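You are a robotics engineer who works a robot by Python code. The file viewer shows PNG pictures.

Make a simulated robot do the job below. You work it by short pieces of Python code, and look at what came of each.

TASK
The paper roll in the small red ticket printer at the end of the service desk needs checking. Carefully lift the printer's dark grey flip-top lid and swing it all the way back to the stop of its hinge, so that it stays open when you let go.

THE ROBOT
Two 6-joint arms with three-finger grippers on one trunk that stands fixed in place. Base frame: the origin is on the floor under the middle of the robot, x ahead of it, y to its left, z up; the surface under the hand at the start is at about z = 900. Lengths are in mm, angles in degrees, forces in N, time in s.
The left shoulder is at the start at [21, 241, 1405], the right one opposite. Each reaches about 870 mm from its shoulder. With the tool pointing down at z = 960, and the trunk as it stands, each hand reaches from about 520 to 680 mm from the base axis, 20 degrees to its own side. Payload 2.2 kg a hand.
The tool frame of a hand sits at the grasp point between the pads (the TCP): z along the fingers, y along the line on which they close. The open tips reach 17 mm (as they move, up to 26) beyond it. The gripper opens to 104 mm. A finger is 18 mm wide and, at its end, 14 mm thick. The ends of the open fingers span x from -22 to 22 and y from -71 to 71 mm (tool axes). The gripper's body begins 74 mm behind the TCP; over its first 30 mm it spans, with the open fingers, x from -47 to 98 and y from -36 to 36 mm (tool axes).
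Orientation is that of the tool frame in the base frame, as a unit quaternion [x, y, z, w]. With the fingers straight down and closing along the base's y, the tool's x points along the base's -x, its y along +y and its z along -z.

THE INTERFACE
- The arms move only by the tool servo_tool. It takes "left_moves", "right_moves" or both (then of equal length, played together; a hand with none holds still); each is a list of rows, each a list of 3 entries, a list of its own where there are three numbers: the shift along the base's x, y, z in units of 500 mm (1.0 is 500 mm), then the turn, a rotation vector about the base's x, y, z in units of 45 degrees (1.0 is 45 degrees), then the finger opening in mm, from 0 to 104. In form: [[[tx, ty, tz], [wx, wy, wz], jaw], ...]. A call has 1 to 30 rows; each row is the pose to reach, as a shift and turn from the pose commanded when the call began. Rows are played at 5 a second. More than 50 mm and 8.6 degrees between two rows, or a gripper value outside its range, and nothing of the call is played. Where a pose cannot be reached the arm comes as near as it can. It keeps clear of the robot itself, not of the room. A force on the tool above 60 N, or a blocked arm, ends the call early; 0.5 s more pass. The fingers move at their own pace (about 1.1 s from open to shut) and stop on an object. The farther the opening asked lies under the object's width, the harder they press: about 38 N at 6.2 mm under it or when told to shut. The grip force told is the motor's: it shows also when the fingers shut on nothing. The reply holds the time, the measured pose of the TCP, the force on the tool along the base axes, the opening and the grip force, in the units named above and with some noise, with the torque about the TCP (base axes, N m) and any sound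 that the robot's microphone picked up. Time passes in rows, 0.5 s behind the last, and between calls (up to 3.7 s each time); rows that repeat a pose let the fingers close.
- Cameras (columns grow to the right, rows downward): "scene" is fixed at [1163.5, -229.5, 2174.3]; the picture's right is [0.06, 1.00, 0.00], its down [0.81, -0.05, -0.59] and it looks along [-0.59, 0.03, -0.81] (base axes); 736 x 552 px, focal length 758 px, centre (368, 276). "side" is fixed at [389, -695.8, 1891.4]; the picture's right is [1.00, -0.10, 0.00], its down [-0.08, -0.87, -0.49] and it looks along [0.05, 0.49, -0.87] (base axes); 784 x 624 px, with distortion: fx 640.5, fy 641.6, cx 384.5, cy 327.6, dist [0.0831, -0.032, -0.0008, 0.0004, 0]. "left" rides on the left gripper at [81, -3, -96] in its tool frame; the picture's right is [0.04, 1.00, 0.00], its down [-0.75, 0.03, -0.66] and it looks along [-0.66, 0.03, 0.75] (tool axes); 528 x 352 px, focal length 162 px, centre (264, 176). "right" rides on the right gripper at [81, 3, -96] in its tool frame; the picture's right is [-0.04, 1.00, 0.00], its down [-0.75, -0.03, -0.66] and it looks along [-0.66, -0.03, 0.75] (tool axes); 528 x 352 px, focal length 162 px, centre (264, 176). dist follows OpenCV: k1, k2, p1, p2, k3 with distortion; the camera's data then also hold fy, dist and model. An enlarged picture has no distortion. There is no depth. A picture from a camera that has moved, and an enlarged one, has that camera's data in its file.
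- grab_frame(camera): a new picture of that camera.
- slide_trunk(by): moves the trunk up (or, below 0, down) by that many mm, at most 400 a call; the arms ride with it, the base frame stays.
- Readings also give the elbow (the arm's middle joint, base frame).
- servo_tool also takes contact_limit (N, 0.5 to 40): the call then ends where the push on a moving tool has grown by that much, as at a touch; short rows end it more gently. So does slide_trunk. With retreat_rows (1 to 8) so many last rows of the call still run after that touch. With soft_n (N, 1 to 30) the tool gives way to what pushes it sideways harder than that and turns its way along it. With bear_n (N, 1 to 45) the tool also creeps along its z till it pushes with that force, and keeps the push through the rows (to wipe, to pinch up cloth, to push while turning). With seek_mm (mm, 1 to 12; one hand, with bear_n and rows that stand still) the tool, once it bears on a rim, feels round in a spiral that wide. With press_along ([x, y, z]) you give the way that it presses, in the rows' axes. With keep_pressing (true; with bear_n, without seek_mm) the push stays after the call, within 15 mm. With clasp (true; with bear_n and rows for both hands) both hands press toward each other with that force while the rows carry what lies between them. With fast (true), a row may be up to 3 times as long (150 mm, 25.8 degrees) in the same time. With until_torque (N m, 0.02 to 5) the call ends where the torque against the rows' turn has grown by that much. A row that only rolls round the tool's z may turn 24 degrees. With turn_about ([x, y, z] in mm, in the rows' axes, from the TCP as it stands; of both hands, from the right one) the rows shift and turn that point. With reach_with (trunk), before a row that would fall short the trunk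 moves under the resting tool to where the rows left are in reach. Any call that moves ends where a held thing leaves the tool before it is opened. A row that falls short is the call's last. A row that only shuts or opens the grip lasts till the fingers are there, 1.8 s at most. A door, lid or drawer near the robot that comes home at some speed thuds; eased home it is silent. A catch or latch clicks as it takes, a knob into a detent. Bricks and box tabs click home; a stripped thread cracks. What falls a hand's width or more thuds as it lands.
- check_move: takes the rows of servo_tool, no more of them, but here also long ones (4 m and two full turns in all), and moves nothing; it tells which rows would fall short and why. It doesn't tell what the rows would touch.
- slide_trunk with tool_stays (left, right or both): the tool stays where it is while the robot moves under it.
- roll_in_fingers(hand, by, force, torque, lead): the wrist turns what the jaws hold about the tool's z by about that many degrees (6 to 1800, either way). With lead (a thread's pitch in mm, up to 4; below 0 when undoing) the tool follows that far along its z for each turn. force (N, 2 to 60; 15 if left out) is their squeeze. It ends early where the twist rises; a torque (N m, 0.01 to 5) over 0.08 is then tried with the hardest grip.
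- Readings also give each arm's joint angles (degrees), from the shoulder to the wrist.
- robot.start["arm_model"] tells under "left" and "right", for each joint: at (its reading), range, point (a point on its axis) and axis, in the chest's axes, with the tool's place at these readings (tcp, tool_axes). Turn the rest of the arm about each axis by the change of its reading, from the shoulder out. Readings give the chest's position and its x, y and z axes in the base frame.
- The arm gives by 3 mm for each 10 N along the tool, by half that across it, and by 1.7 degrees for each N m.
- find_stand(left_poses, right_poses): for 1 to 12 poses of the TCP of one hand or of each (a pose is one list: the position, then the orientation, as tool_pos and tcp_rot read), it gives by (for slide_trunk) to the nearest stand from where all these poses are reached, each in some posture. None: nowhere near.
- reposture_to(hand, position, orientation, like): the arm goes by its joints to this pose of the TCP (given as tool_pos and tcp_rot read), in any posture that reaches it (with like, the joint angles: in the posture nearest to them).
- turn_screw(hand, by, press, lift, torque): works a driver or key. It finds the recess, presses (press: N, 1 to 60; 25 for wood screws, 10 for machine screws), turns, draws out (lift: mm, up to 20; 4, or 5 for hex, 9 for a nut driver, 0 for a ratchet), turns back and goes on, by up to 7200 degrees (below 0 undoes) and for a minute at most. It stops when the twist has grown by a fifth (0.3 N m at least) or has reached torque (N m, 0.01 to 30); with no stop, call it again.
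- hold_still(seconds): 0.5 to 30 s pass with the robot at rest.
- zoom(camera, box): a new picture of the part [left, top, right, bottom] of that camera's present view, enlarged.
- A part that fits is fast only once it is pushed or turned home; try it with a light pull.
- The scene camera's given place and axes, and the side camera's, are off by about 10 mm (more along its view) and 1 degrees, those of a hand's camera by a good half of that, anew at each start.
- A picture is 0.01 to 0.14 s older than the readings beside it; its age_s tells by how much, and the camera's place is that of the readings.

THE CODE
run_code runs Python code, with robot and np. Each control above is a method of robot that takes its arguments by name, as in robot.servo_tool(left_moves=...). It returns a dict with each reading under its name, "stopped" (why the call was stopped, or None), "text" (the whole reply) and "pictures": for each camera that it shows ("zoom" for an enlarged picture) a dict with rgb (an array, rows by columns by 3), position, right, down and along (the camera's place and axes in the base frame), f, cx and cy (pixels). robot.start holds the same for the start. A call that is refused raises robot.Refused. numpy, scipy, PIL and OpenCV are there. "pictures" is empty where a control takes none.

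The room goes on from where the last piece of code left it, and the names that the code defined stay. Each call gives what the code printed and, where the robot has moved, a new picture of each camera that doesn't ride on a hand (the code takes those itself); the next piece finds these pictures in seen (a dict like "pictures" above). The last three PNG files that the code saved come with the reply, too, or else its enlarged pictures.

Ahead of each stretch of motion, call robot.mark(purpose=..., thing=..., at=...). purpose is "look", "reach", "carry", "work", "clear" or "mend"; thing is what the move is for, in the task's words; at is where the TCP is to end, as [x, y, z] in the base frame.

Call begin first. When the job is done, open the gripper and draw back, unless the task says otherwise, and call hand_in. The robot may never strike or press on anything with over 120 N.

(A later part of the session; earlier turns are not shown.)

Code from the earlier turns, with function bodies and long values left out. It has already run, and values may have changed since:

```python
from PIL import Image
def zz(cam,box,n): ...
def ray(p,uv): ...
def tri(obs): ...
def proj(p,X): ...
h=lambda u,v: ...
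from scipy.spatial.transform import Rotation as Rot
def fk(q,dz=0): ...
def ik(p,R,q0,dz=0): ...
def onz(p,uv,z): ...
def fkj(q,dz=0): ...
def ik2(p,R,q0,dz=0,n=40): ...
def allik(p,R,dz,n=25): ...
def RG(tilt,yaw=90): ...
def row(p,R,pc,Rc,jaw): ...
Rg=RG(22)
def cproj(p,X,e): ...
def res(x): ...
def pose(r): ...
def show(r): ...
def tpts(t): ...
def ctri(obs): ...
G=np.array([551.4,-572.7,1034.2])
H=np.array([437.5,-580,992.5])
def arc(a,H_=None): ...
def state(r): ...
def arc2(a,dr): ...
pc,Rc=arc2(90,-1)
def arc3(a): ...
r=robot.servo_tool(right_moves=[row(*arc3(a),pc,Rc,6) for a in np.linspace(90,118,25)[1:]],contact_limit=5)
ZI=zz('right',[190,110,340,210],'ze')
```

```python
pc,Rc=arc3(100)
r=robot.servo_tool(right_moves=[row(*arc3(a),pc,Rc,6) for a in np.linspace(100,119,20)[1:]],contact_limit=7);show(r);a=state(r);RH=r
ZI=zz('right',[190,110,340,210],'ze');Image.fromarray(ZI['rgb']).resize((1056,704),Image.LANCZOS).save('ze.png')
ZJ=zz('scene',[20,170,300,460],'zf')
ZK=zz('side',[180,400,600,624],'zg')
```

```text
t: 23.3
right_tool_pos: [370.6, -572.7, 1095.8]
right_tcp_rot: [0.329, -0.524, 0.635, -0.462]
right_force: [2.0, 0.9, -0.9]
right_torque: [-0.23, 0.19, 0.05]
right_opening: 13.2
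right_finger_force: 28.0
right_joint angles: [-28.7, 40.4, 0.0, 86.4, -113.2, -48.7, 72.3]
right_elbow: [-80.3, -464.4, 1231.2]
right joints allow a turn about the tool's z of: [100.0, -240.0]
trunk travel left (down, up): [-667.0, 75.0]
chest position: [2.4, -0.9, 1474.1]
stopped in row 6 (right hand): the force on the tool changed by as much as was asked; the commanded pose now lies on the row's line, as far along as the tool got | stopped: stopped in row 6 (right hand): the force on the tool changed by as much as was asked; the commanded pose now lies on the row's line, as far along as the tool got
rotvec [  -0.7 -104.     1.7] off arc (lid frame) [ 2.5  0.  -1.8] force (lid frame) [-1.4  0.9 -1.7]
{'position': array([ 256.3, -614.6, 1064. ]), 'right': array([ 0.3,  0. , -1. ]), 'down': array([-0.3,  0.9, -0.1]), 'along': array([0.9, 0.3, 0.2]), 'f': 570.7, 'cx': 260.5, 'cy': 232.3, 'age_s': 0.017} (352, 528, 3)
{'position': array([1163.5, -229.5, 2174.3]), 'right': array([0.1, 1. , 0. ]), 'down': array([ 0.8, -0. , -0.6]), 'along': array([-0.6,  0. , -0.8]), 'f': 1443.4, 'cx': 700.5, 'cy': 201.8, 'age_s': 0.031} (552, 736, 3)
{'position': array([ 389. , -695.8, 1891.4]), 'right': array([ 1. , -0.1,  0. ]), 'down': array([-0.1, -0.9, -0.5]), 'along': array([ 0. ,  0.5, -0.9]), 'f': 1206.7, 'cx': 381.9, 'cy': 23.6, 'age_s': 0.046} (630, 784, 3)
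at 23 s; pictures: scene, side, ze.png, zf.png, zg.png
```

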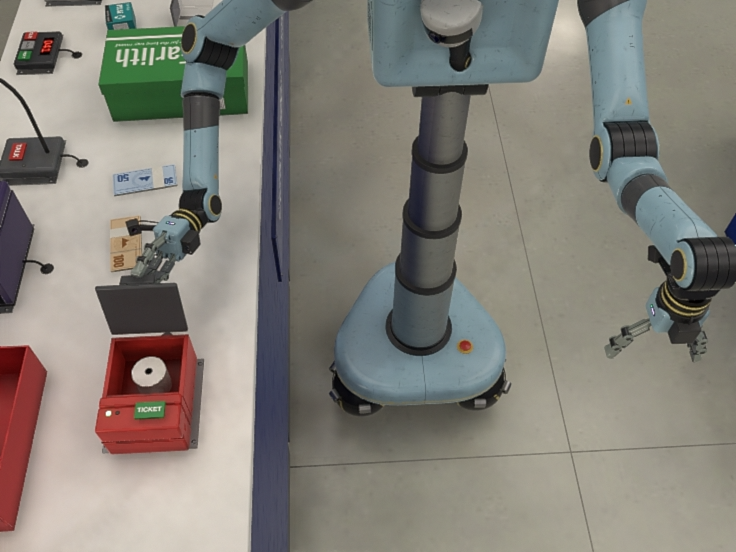

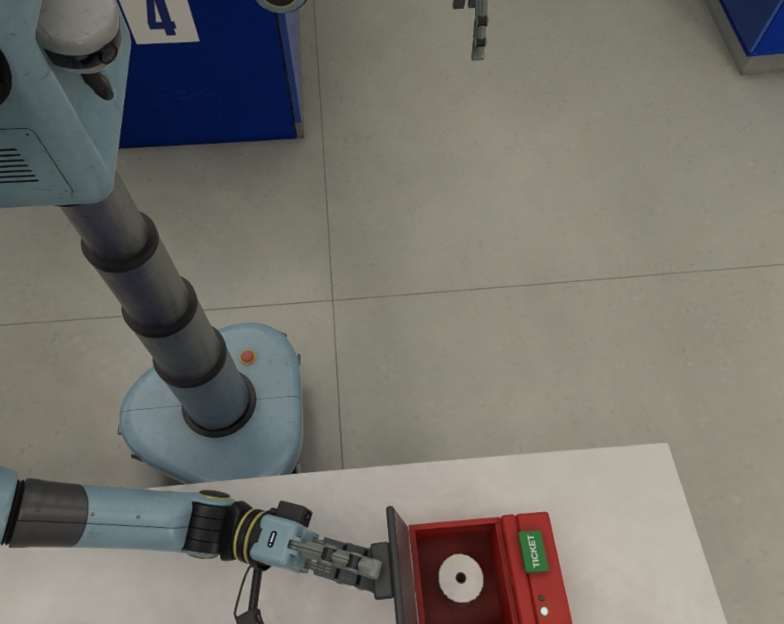

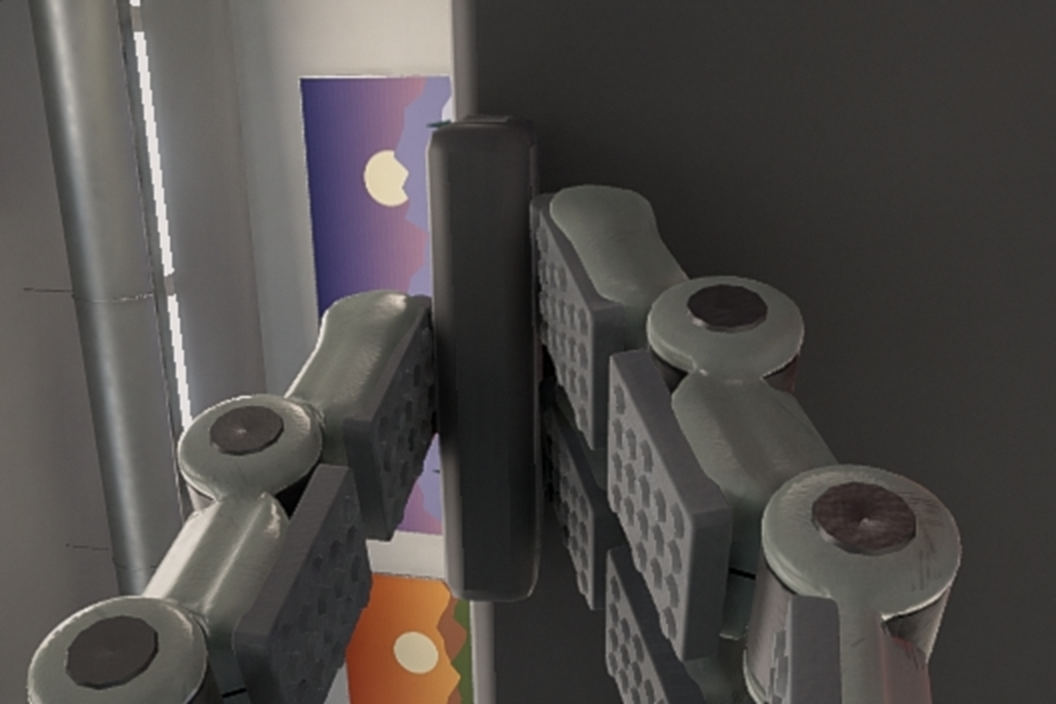

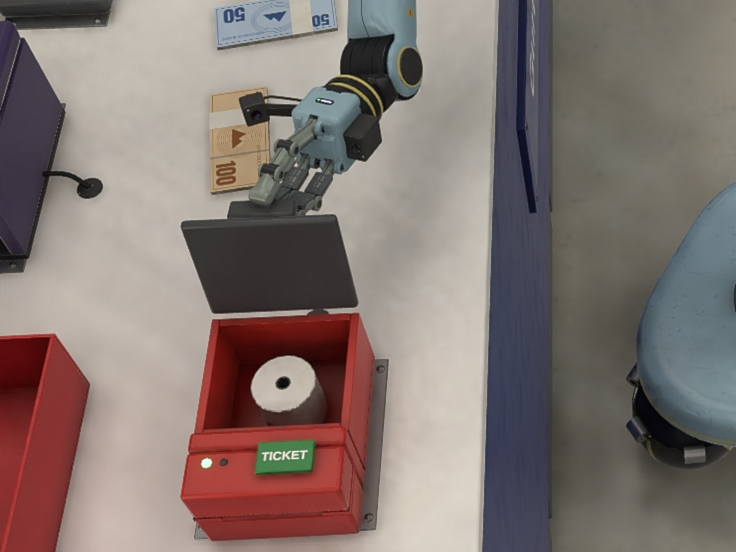

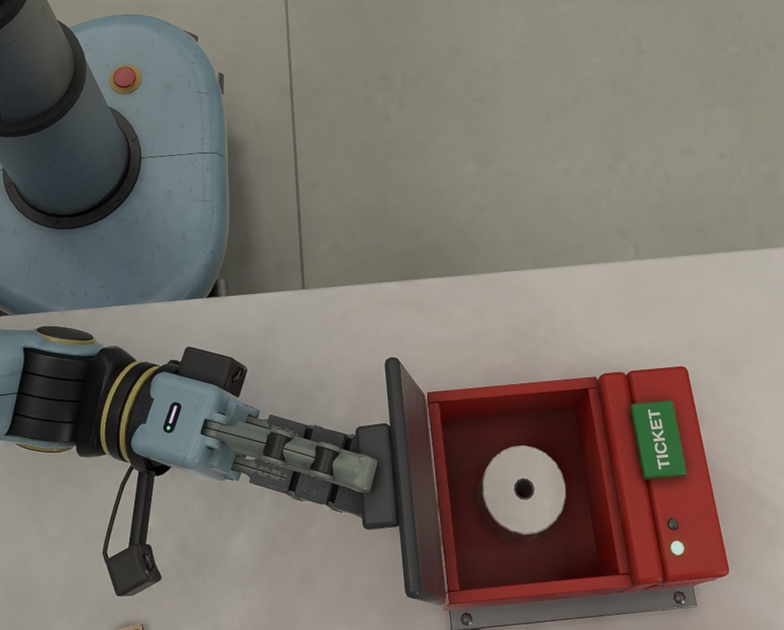

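```python
pc,Rc=pose(RH);Ra=Rot.from_euler('y',-103,degrees=True).as_matrix();nrm=Ra[:,2]
robot.mark(purpose='work',thing="printer's dark grey flip-top lid, against the stop of its hinge",at=[float(x) for x in pc+2.5*nrm])
r=robot.servo_tool(right_moves=[row(pc+d*nrm,Rc,pc,Rc,6) for d in (1.2,2.5)]);show(r);state(r);RI=r
ZL=zz('side',[180,400,600,624],'zg')
ZM=zz('side',[350,490,470,586],'zm')
```

```text
t: 23.8
right_tool_pos: [370.6, -572.7, 1095.6]
right_tcp_rot: [0.327, -0.521, 0.637, -0.464]
right_force: [4.6, -1.3, 1.3]
right_torque: [-0.34, 0.35, 0.17]
right_opening: 13.2
right_finger_force: 28.1
right_joint angles: [-28.5, 40.1, 0.0, 86.1, -113.8, -49.0, 72.6]
right_elbow: [-80.0, -461.9, 1228.4]
right joints allow a turn about the tool's z of: [100.0, -240.0]
trunk travel left (down, up): [-667.0, 75.0]
chest position: [2.6, -1.1, 1474.1] | stopped: None
rotvec [  -0.7 -104.5    1.8] off arc (lid frame) [ 2.7  0.  -2.7] force (lid frame) [ 0.1 -1.3 -4.8]
{'position': array([ 389. , -695.8, 1891.4]), 'right': array([ 1. , -0.1,  0. ]), 'down': array([-0.1, -0.9, -0.5]), 'along': array([ 0. ,  0.5, -0.9]), 'f': 1206.7, 'cx': 381.9, 'cy': 23.6, 'age_s': 0.025} (630, 784, 3)
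{'position': array([ 389. , -695.8, 1891.4]), 'right': array([ 1. , -0.1,  0. ]), 'down': array([-0.1, -0.9, -0.5]), 'along': array([ 0. ,  0.5, -0.9]), 'f': 4208.5, 'cx': 225.9, 'cy': -1052.6, 'age_s': 0.025} (630, 784, 3)
at 24 s; pictures: scene, side, zg.png, zm.png
```

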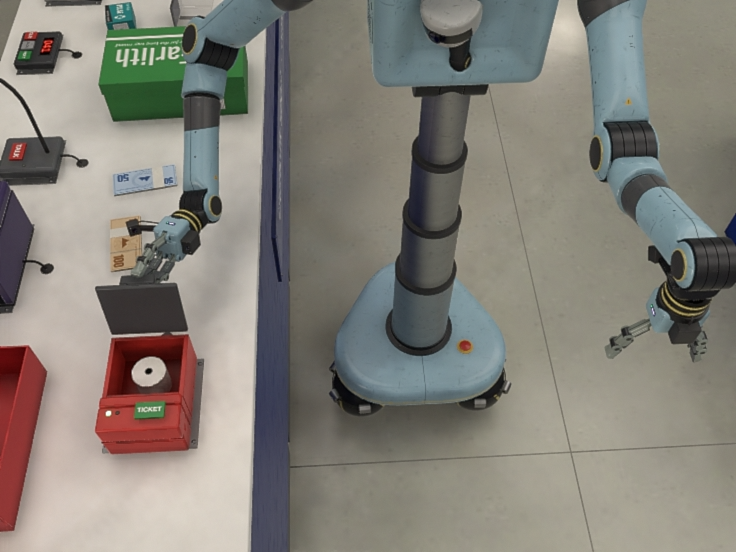

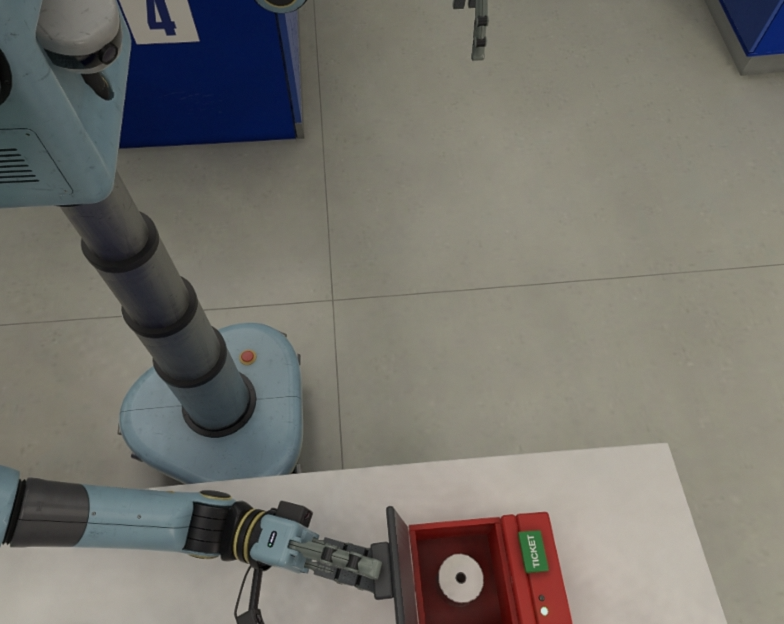

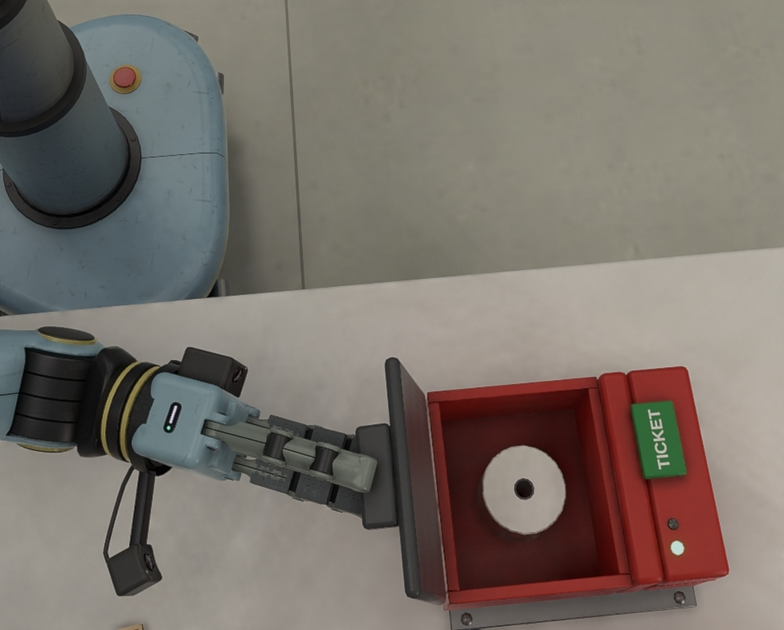

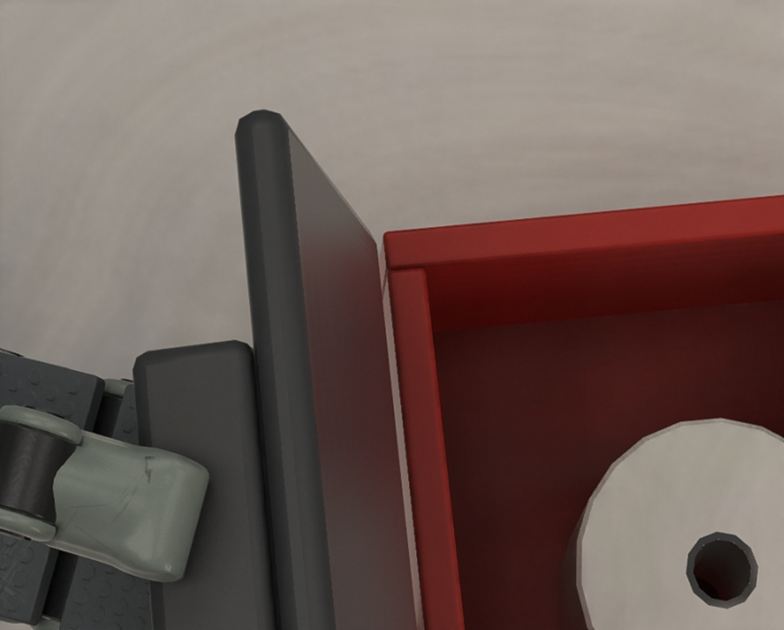

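```python
pc,Rc=pose(RI);back=-Rc[:,2]
P1=65*back;P2=np.array([-75,60,70.])
rows=[row(pc,Rc,pc,Rc,30)]
for s in (0.08,0.2,0.35,0.5,0.65,0.8,0.92,1):
    rows.append(row(pc+2*s*(1-s)*P1+s*s*P2,Rc,pc,Rc,30+50*s))
c=robot.check_move(right_moves=rows)['text'];print(c)
if 'every row' in c:
    robot.mark(purpose='clear',thing="printer's dark grey flip-top lid",at=[float(x) for x in pc+P2])
    r=robot.servo_tool(right_moves=rows);show(r)
    ZN=zz('side',[350,490,470,586],'zm')
    ZJ=zz('scene',[20,170,300,460],'zf')
```

```text
every row is in reach
t: 27.4
right_tool_pos: [295.3, -513.2, 1166.7]
right_tcp_rot: [0.32, -0.526, 0.635, -0.467]
right_force: [0.0, 0.3, 0.2]
right_torque: [-0.01, 0.01, -0.01]
right_opening: 80.3
right_finger_force: 0.1
right_joint angles: [-51.6, 50.8, 0.0, 112.7, -96.0, -64.2, 56.0]
right_elbow: [-130.0, -508.7, 1315.1]
right joints allow a turn about the tool's z of: [110.0, -220.0]
trunk travel left (down, up): [-667.0, 75.0]
chest position: [0.4, 0.2, 1474.7] | stopped: None
{'position': array([ 389. , -695.8, 1891.4]), 'right': array([ 1. , -0.1,  0. ]), 'down': array([-0.1, -0.9, -0.5]), 'along': array([ 0. ,  0.5, -0.9]), 'f': 4208.5, 'cx': 225.9, 'cy': -1052.6, 'age_s': 0.019} (630, 784, 3)
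{'position': array([1163.5, -229.5, 2174.3]), 'right': array([0.1, 1. , 0. ]), 'down': array([ 0.8, -0. , -0.6]), 'along': array([-0.6,  0. , -0.8]), 'f': 1443.4, 'cx': 700.5, 'cy': 201.8, 'age_s': 0.037} (552, 736, 3)
at 27 s; pictures: scene, side, zm.png, zf.png
```

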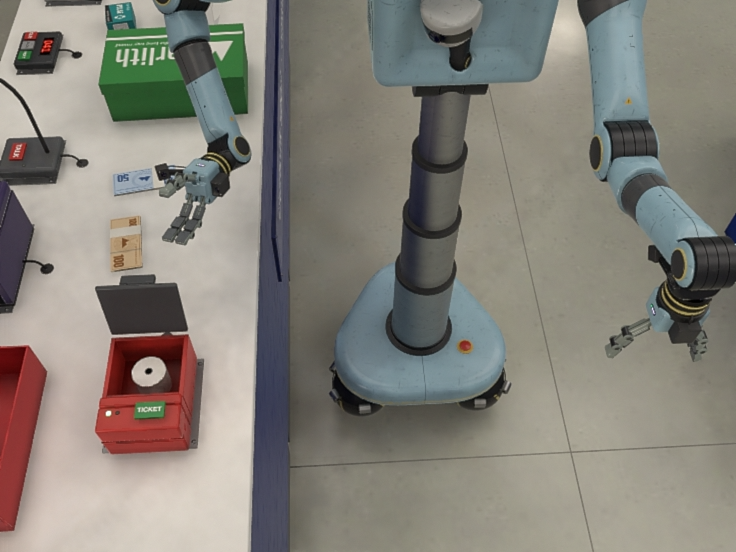

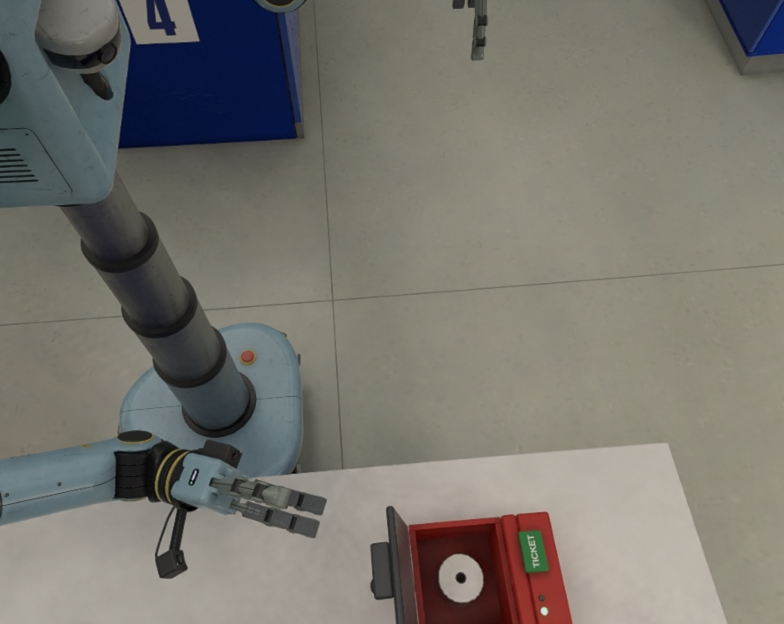

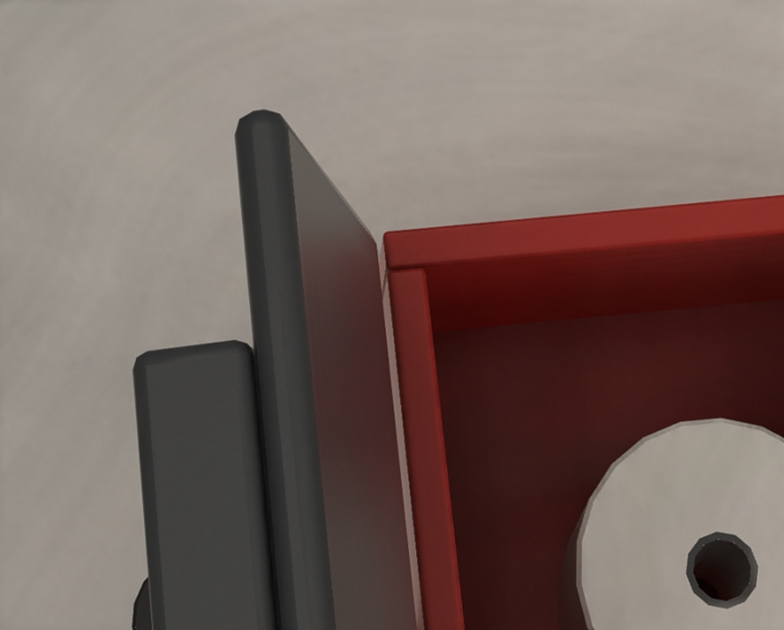

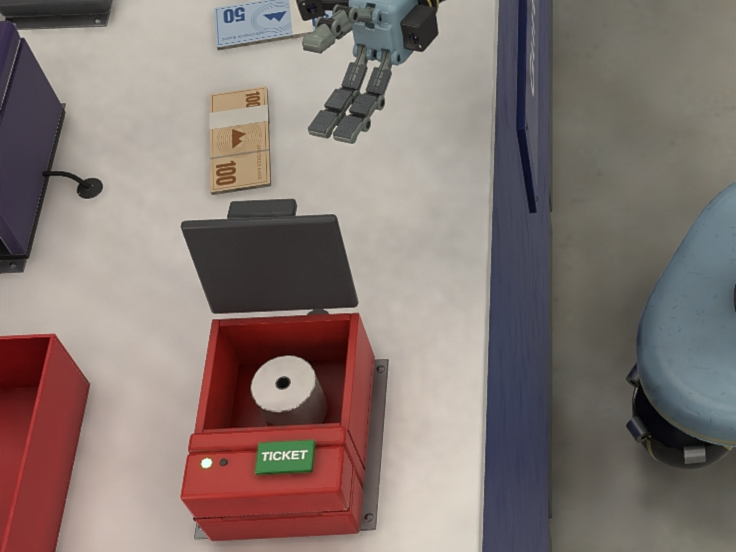

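Request:
hand_in()

```text
Handed in.
```

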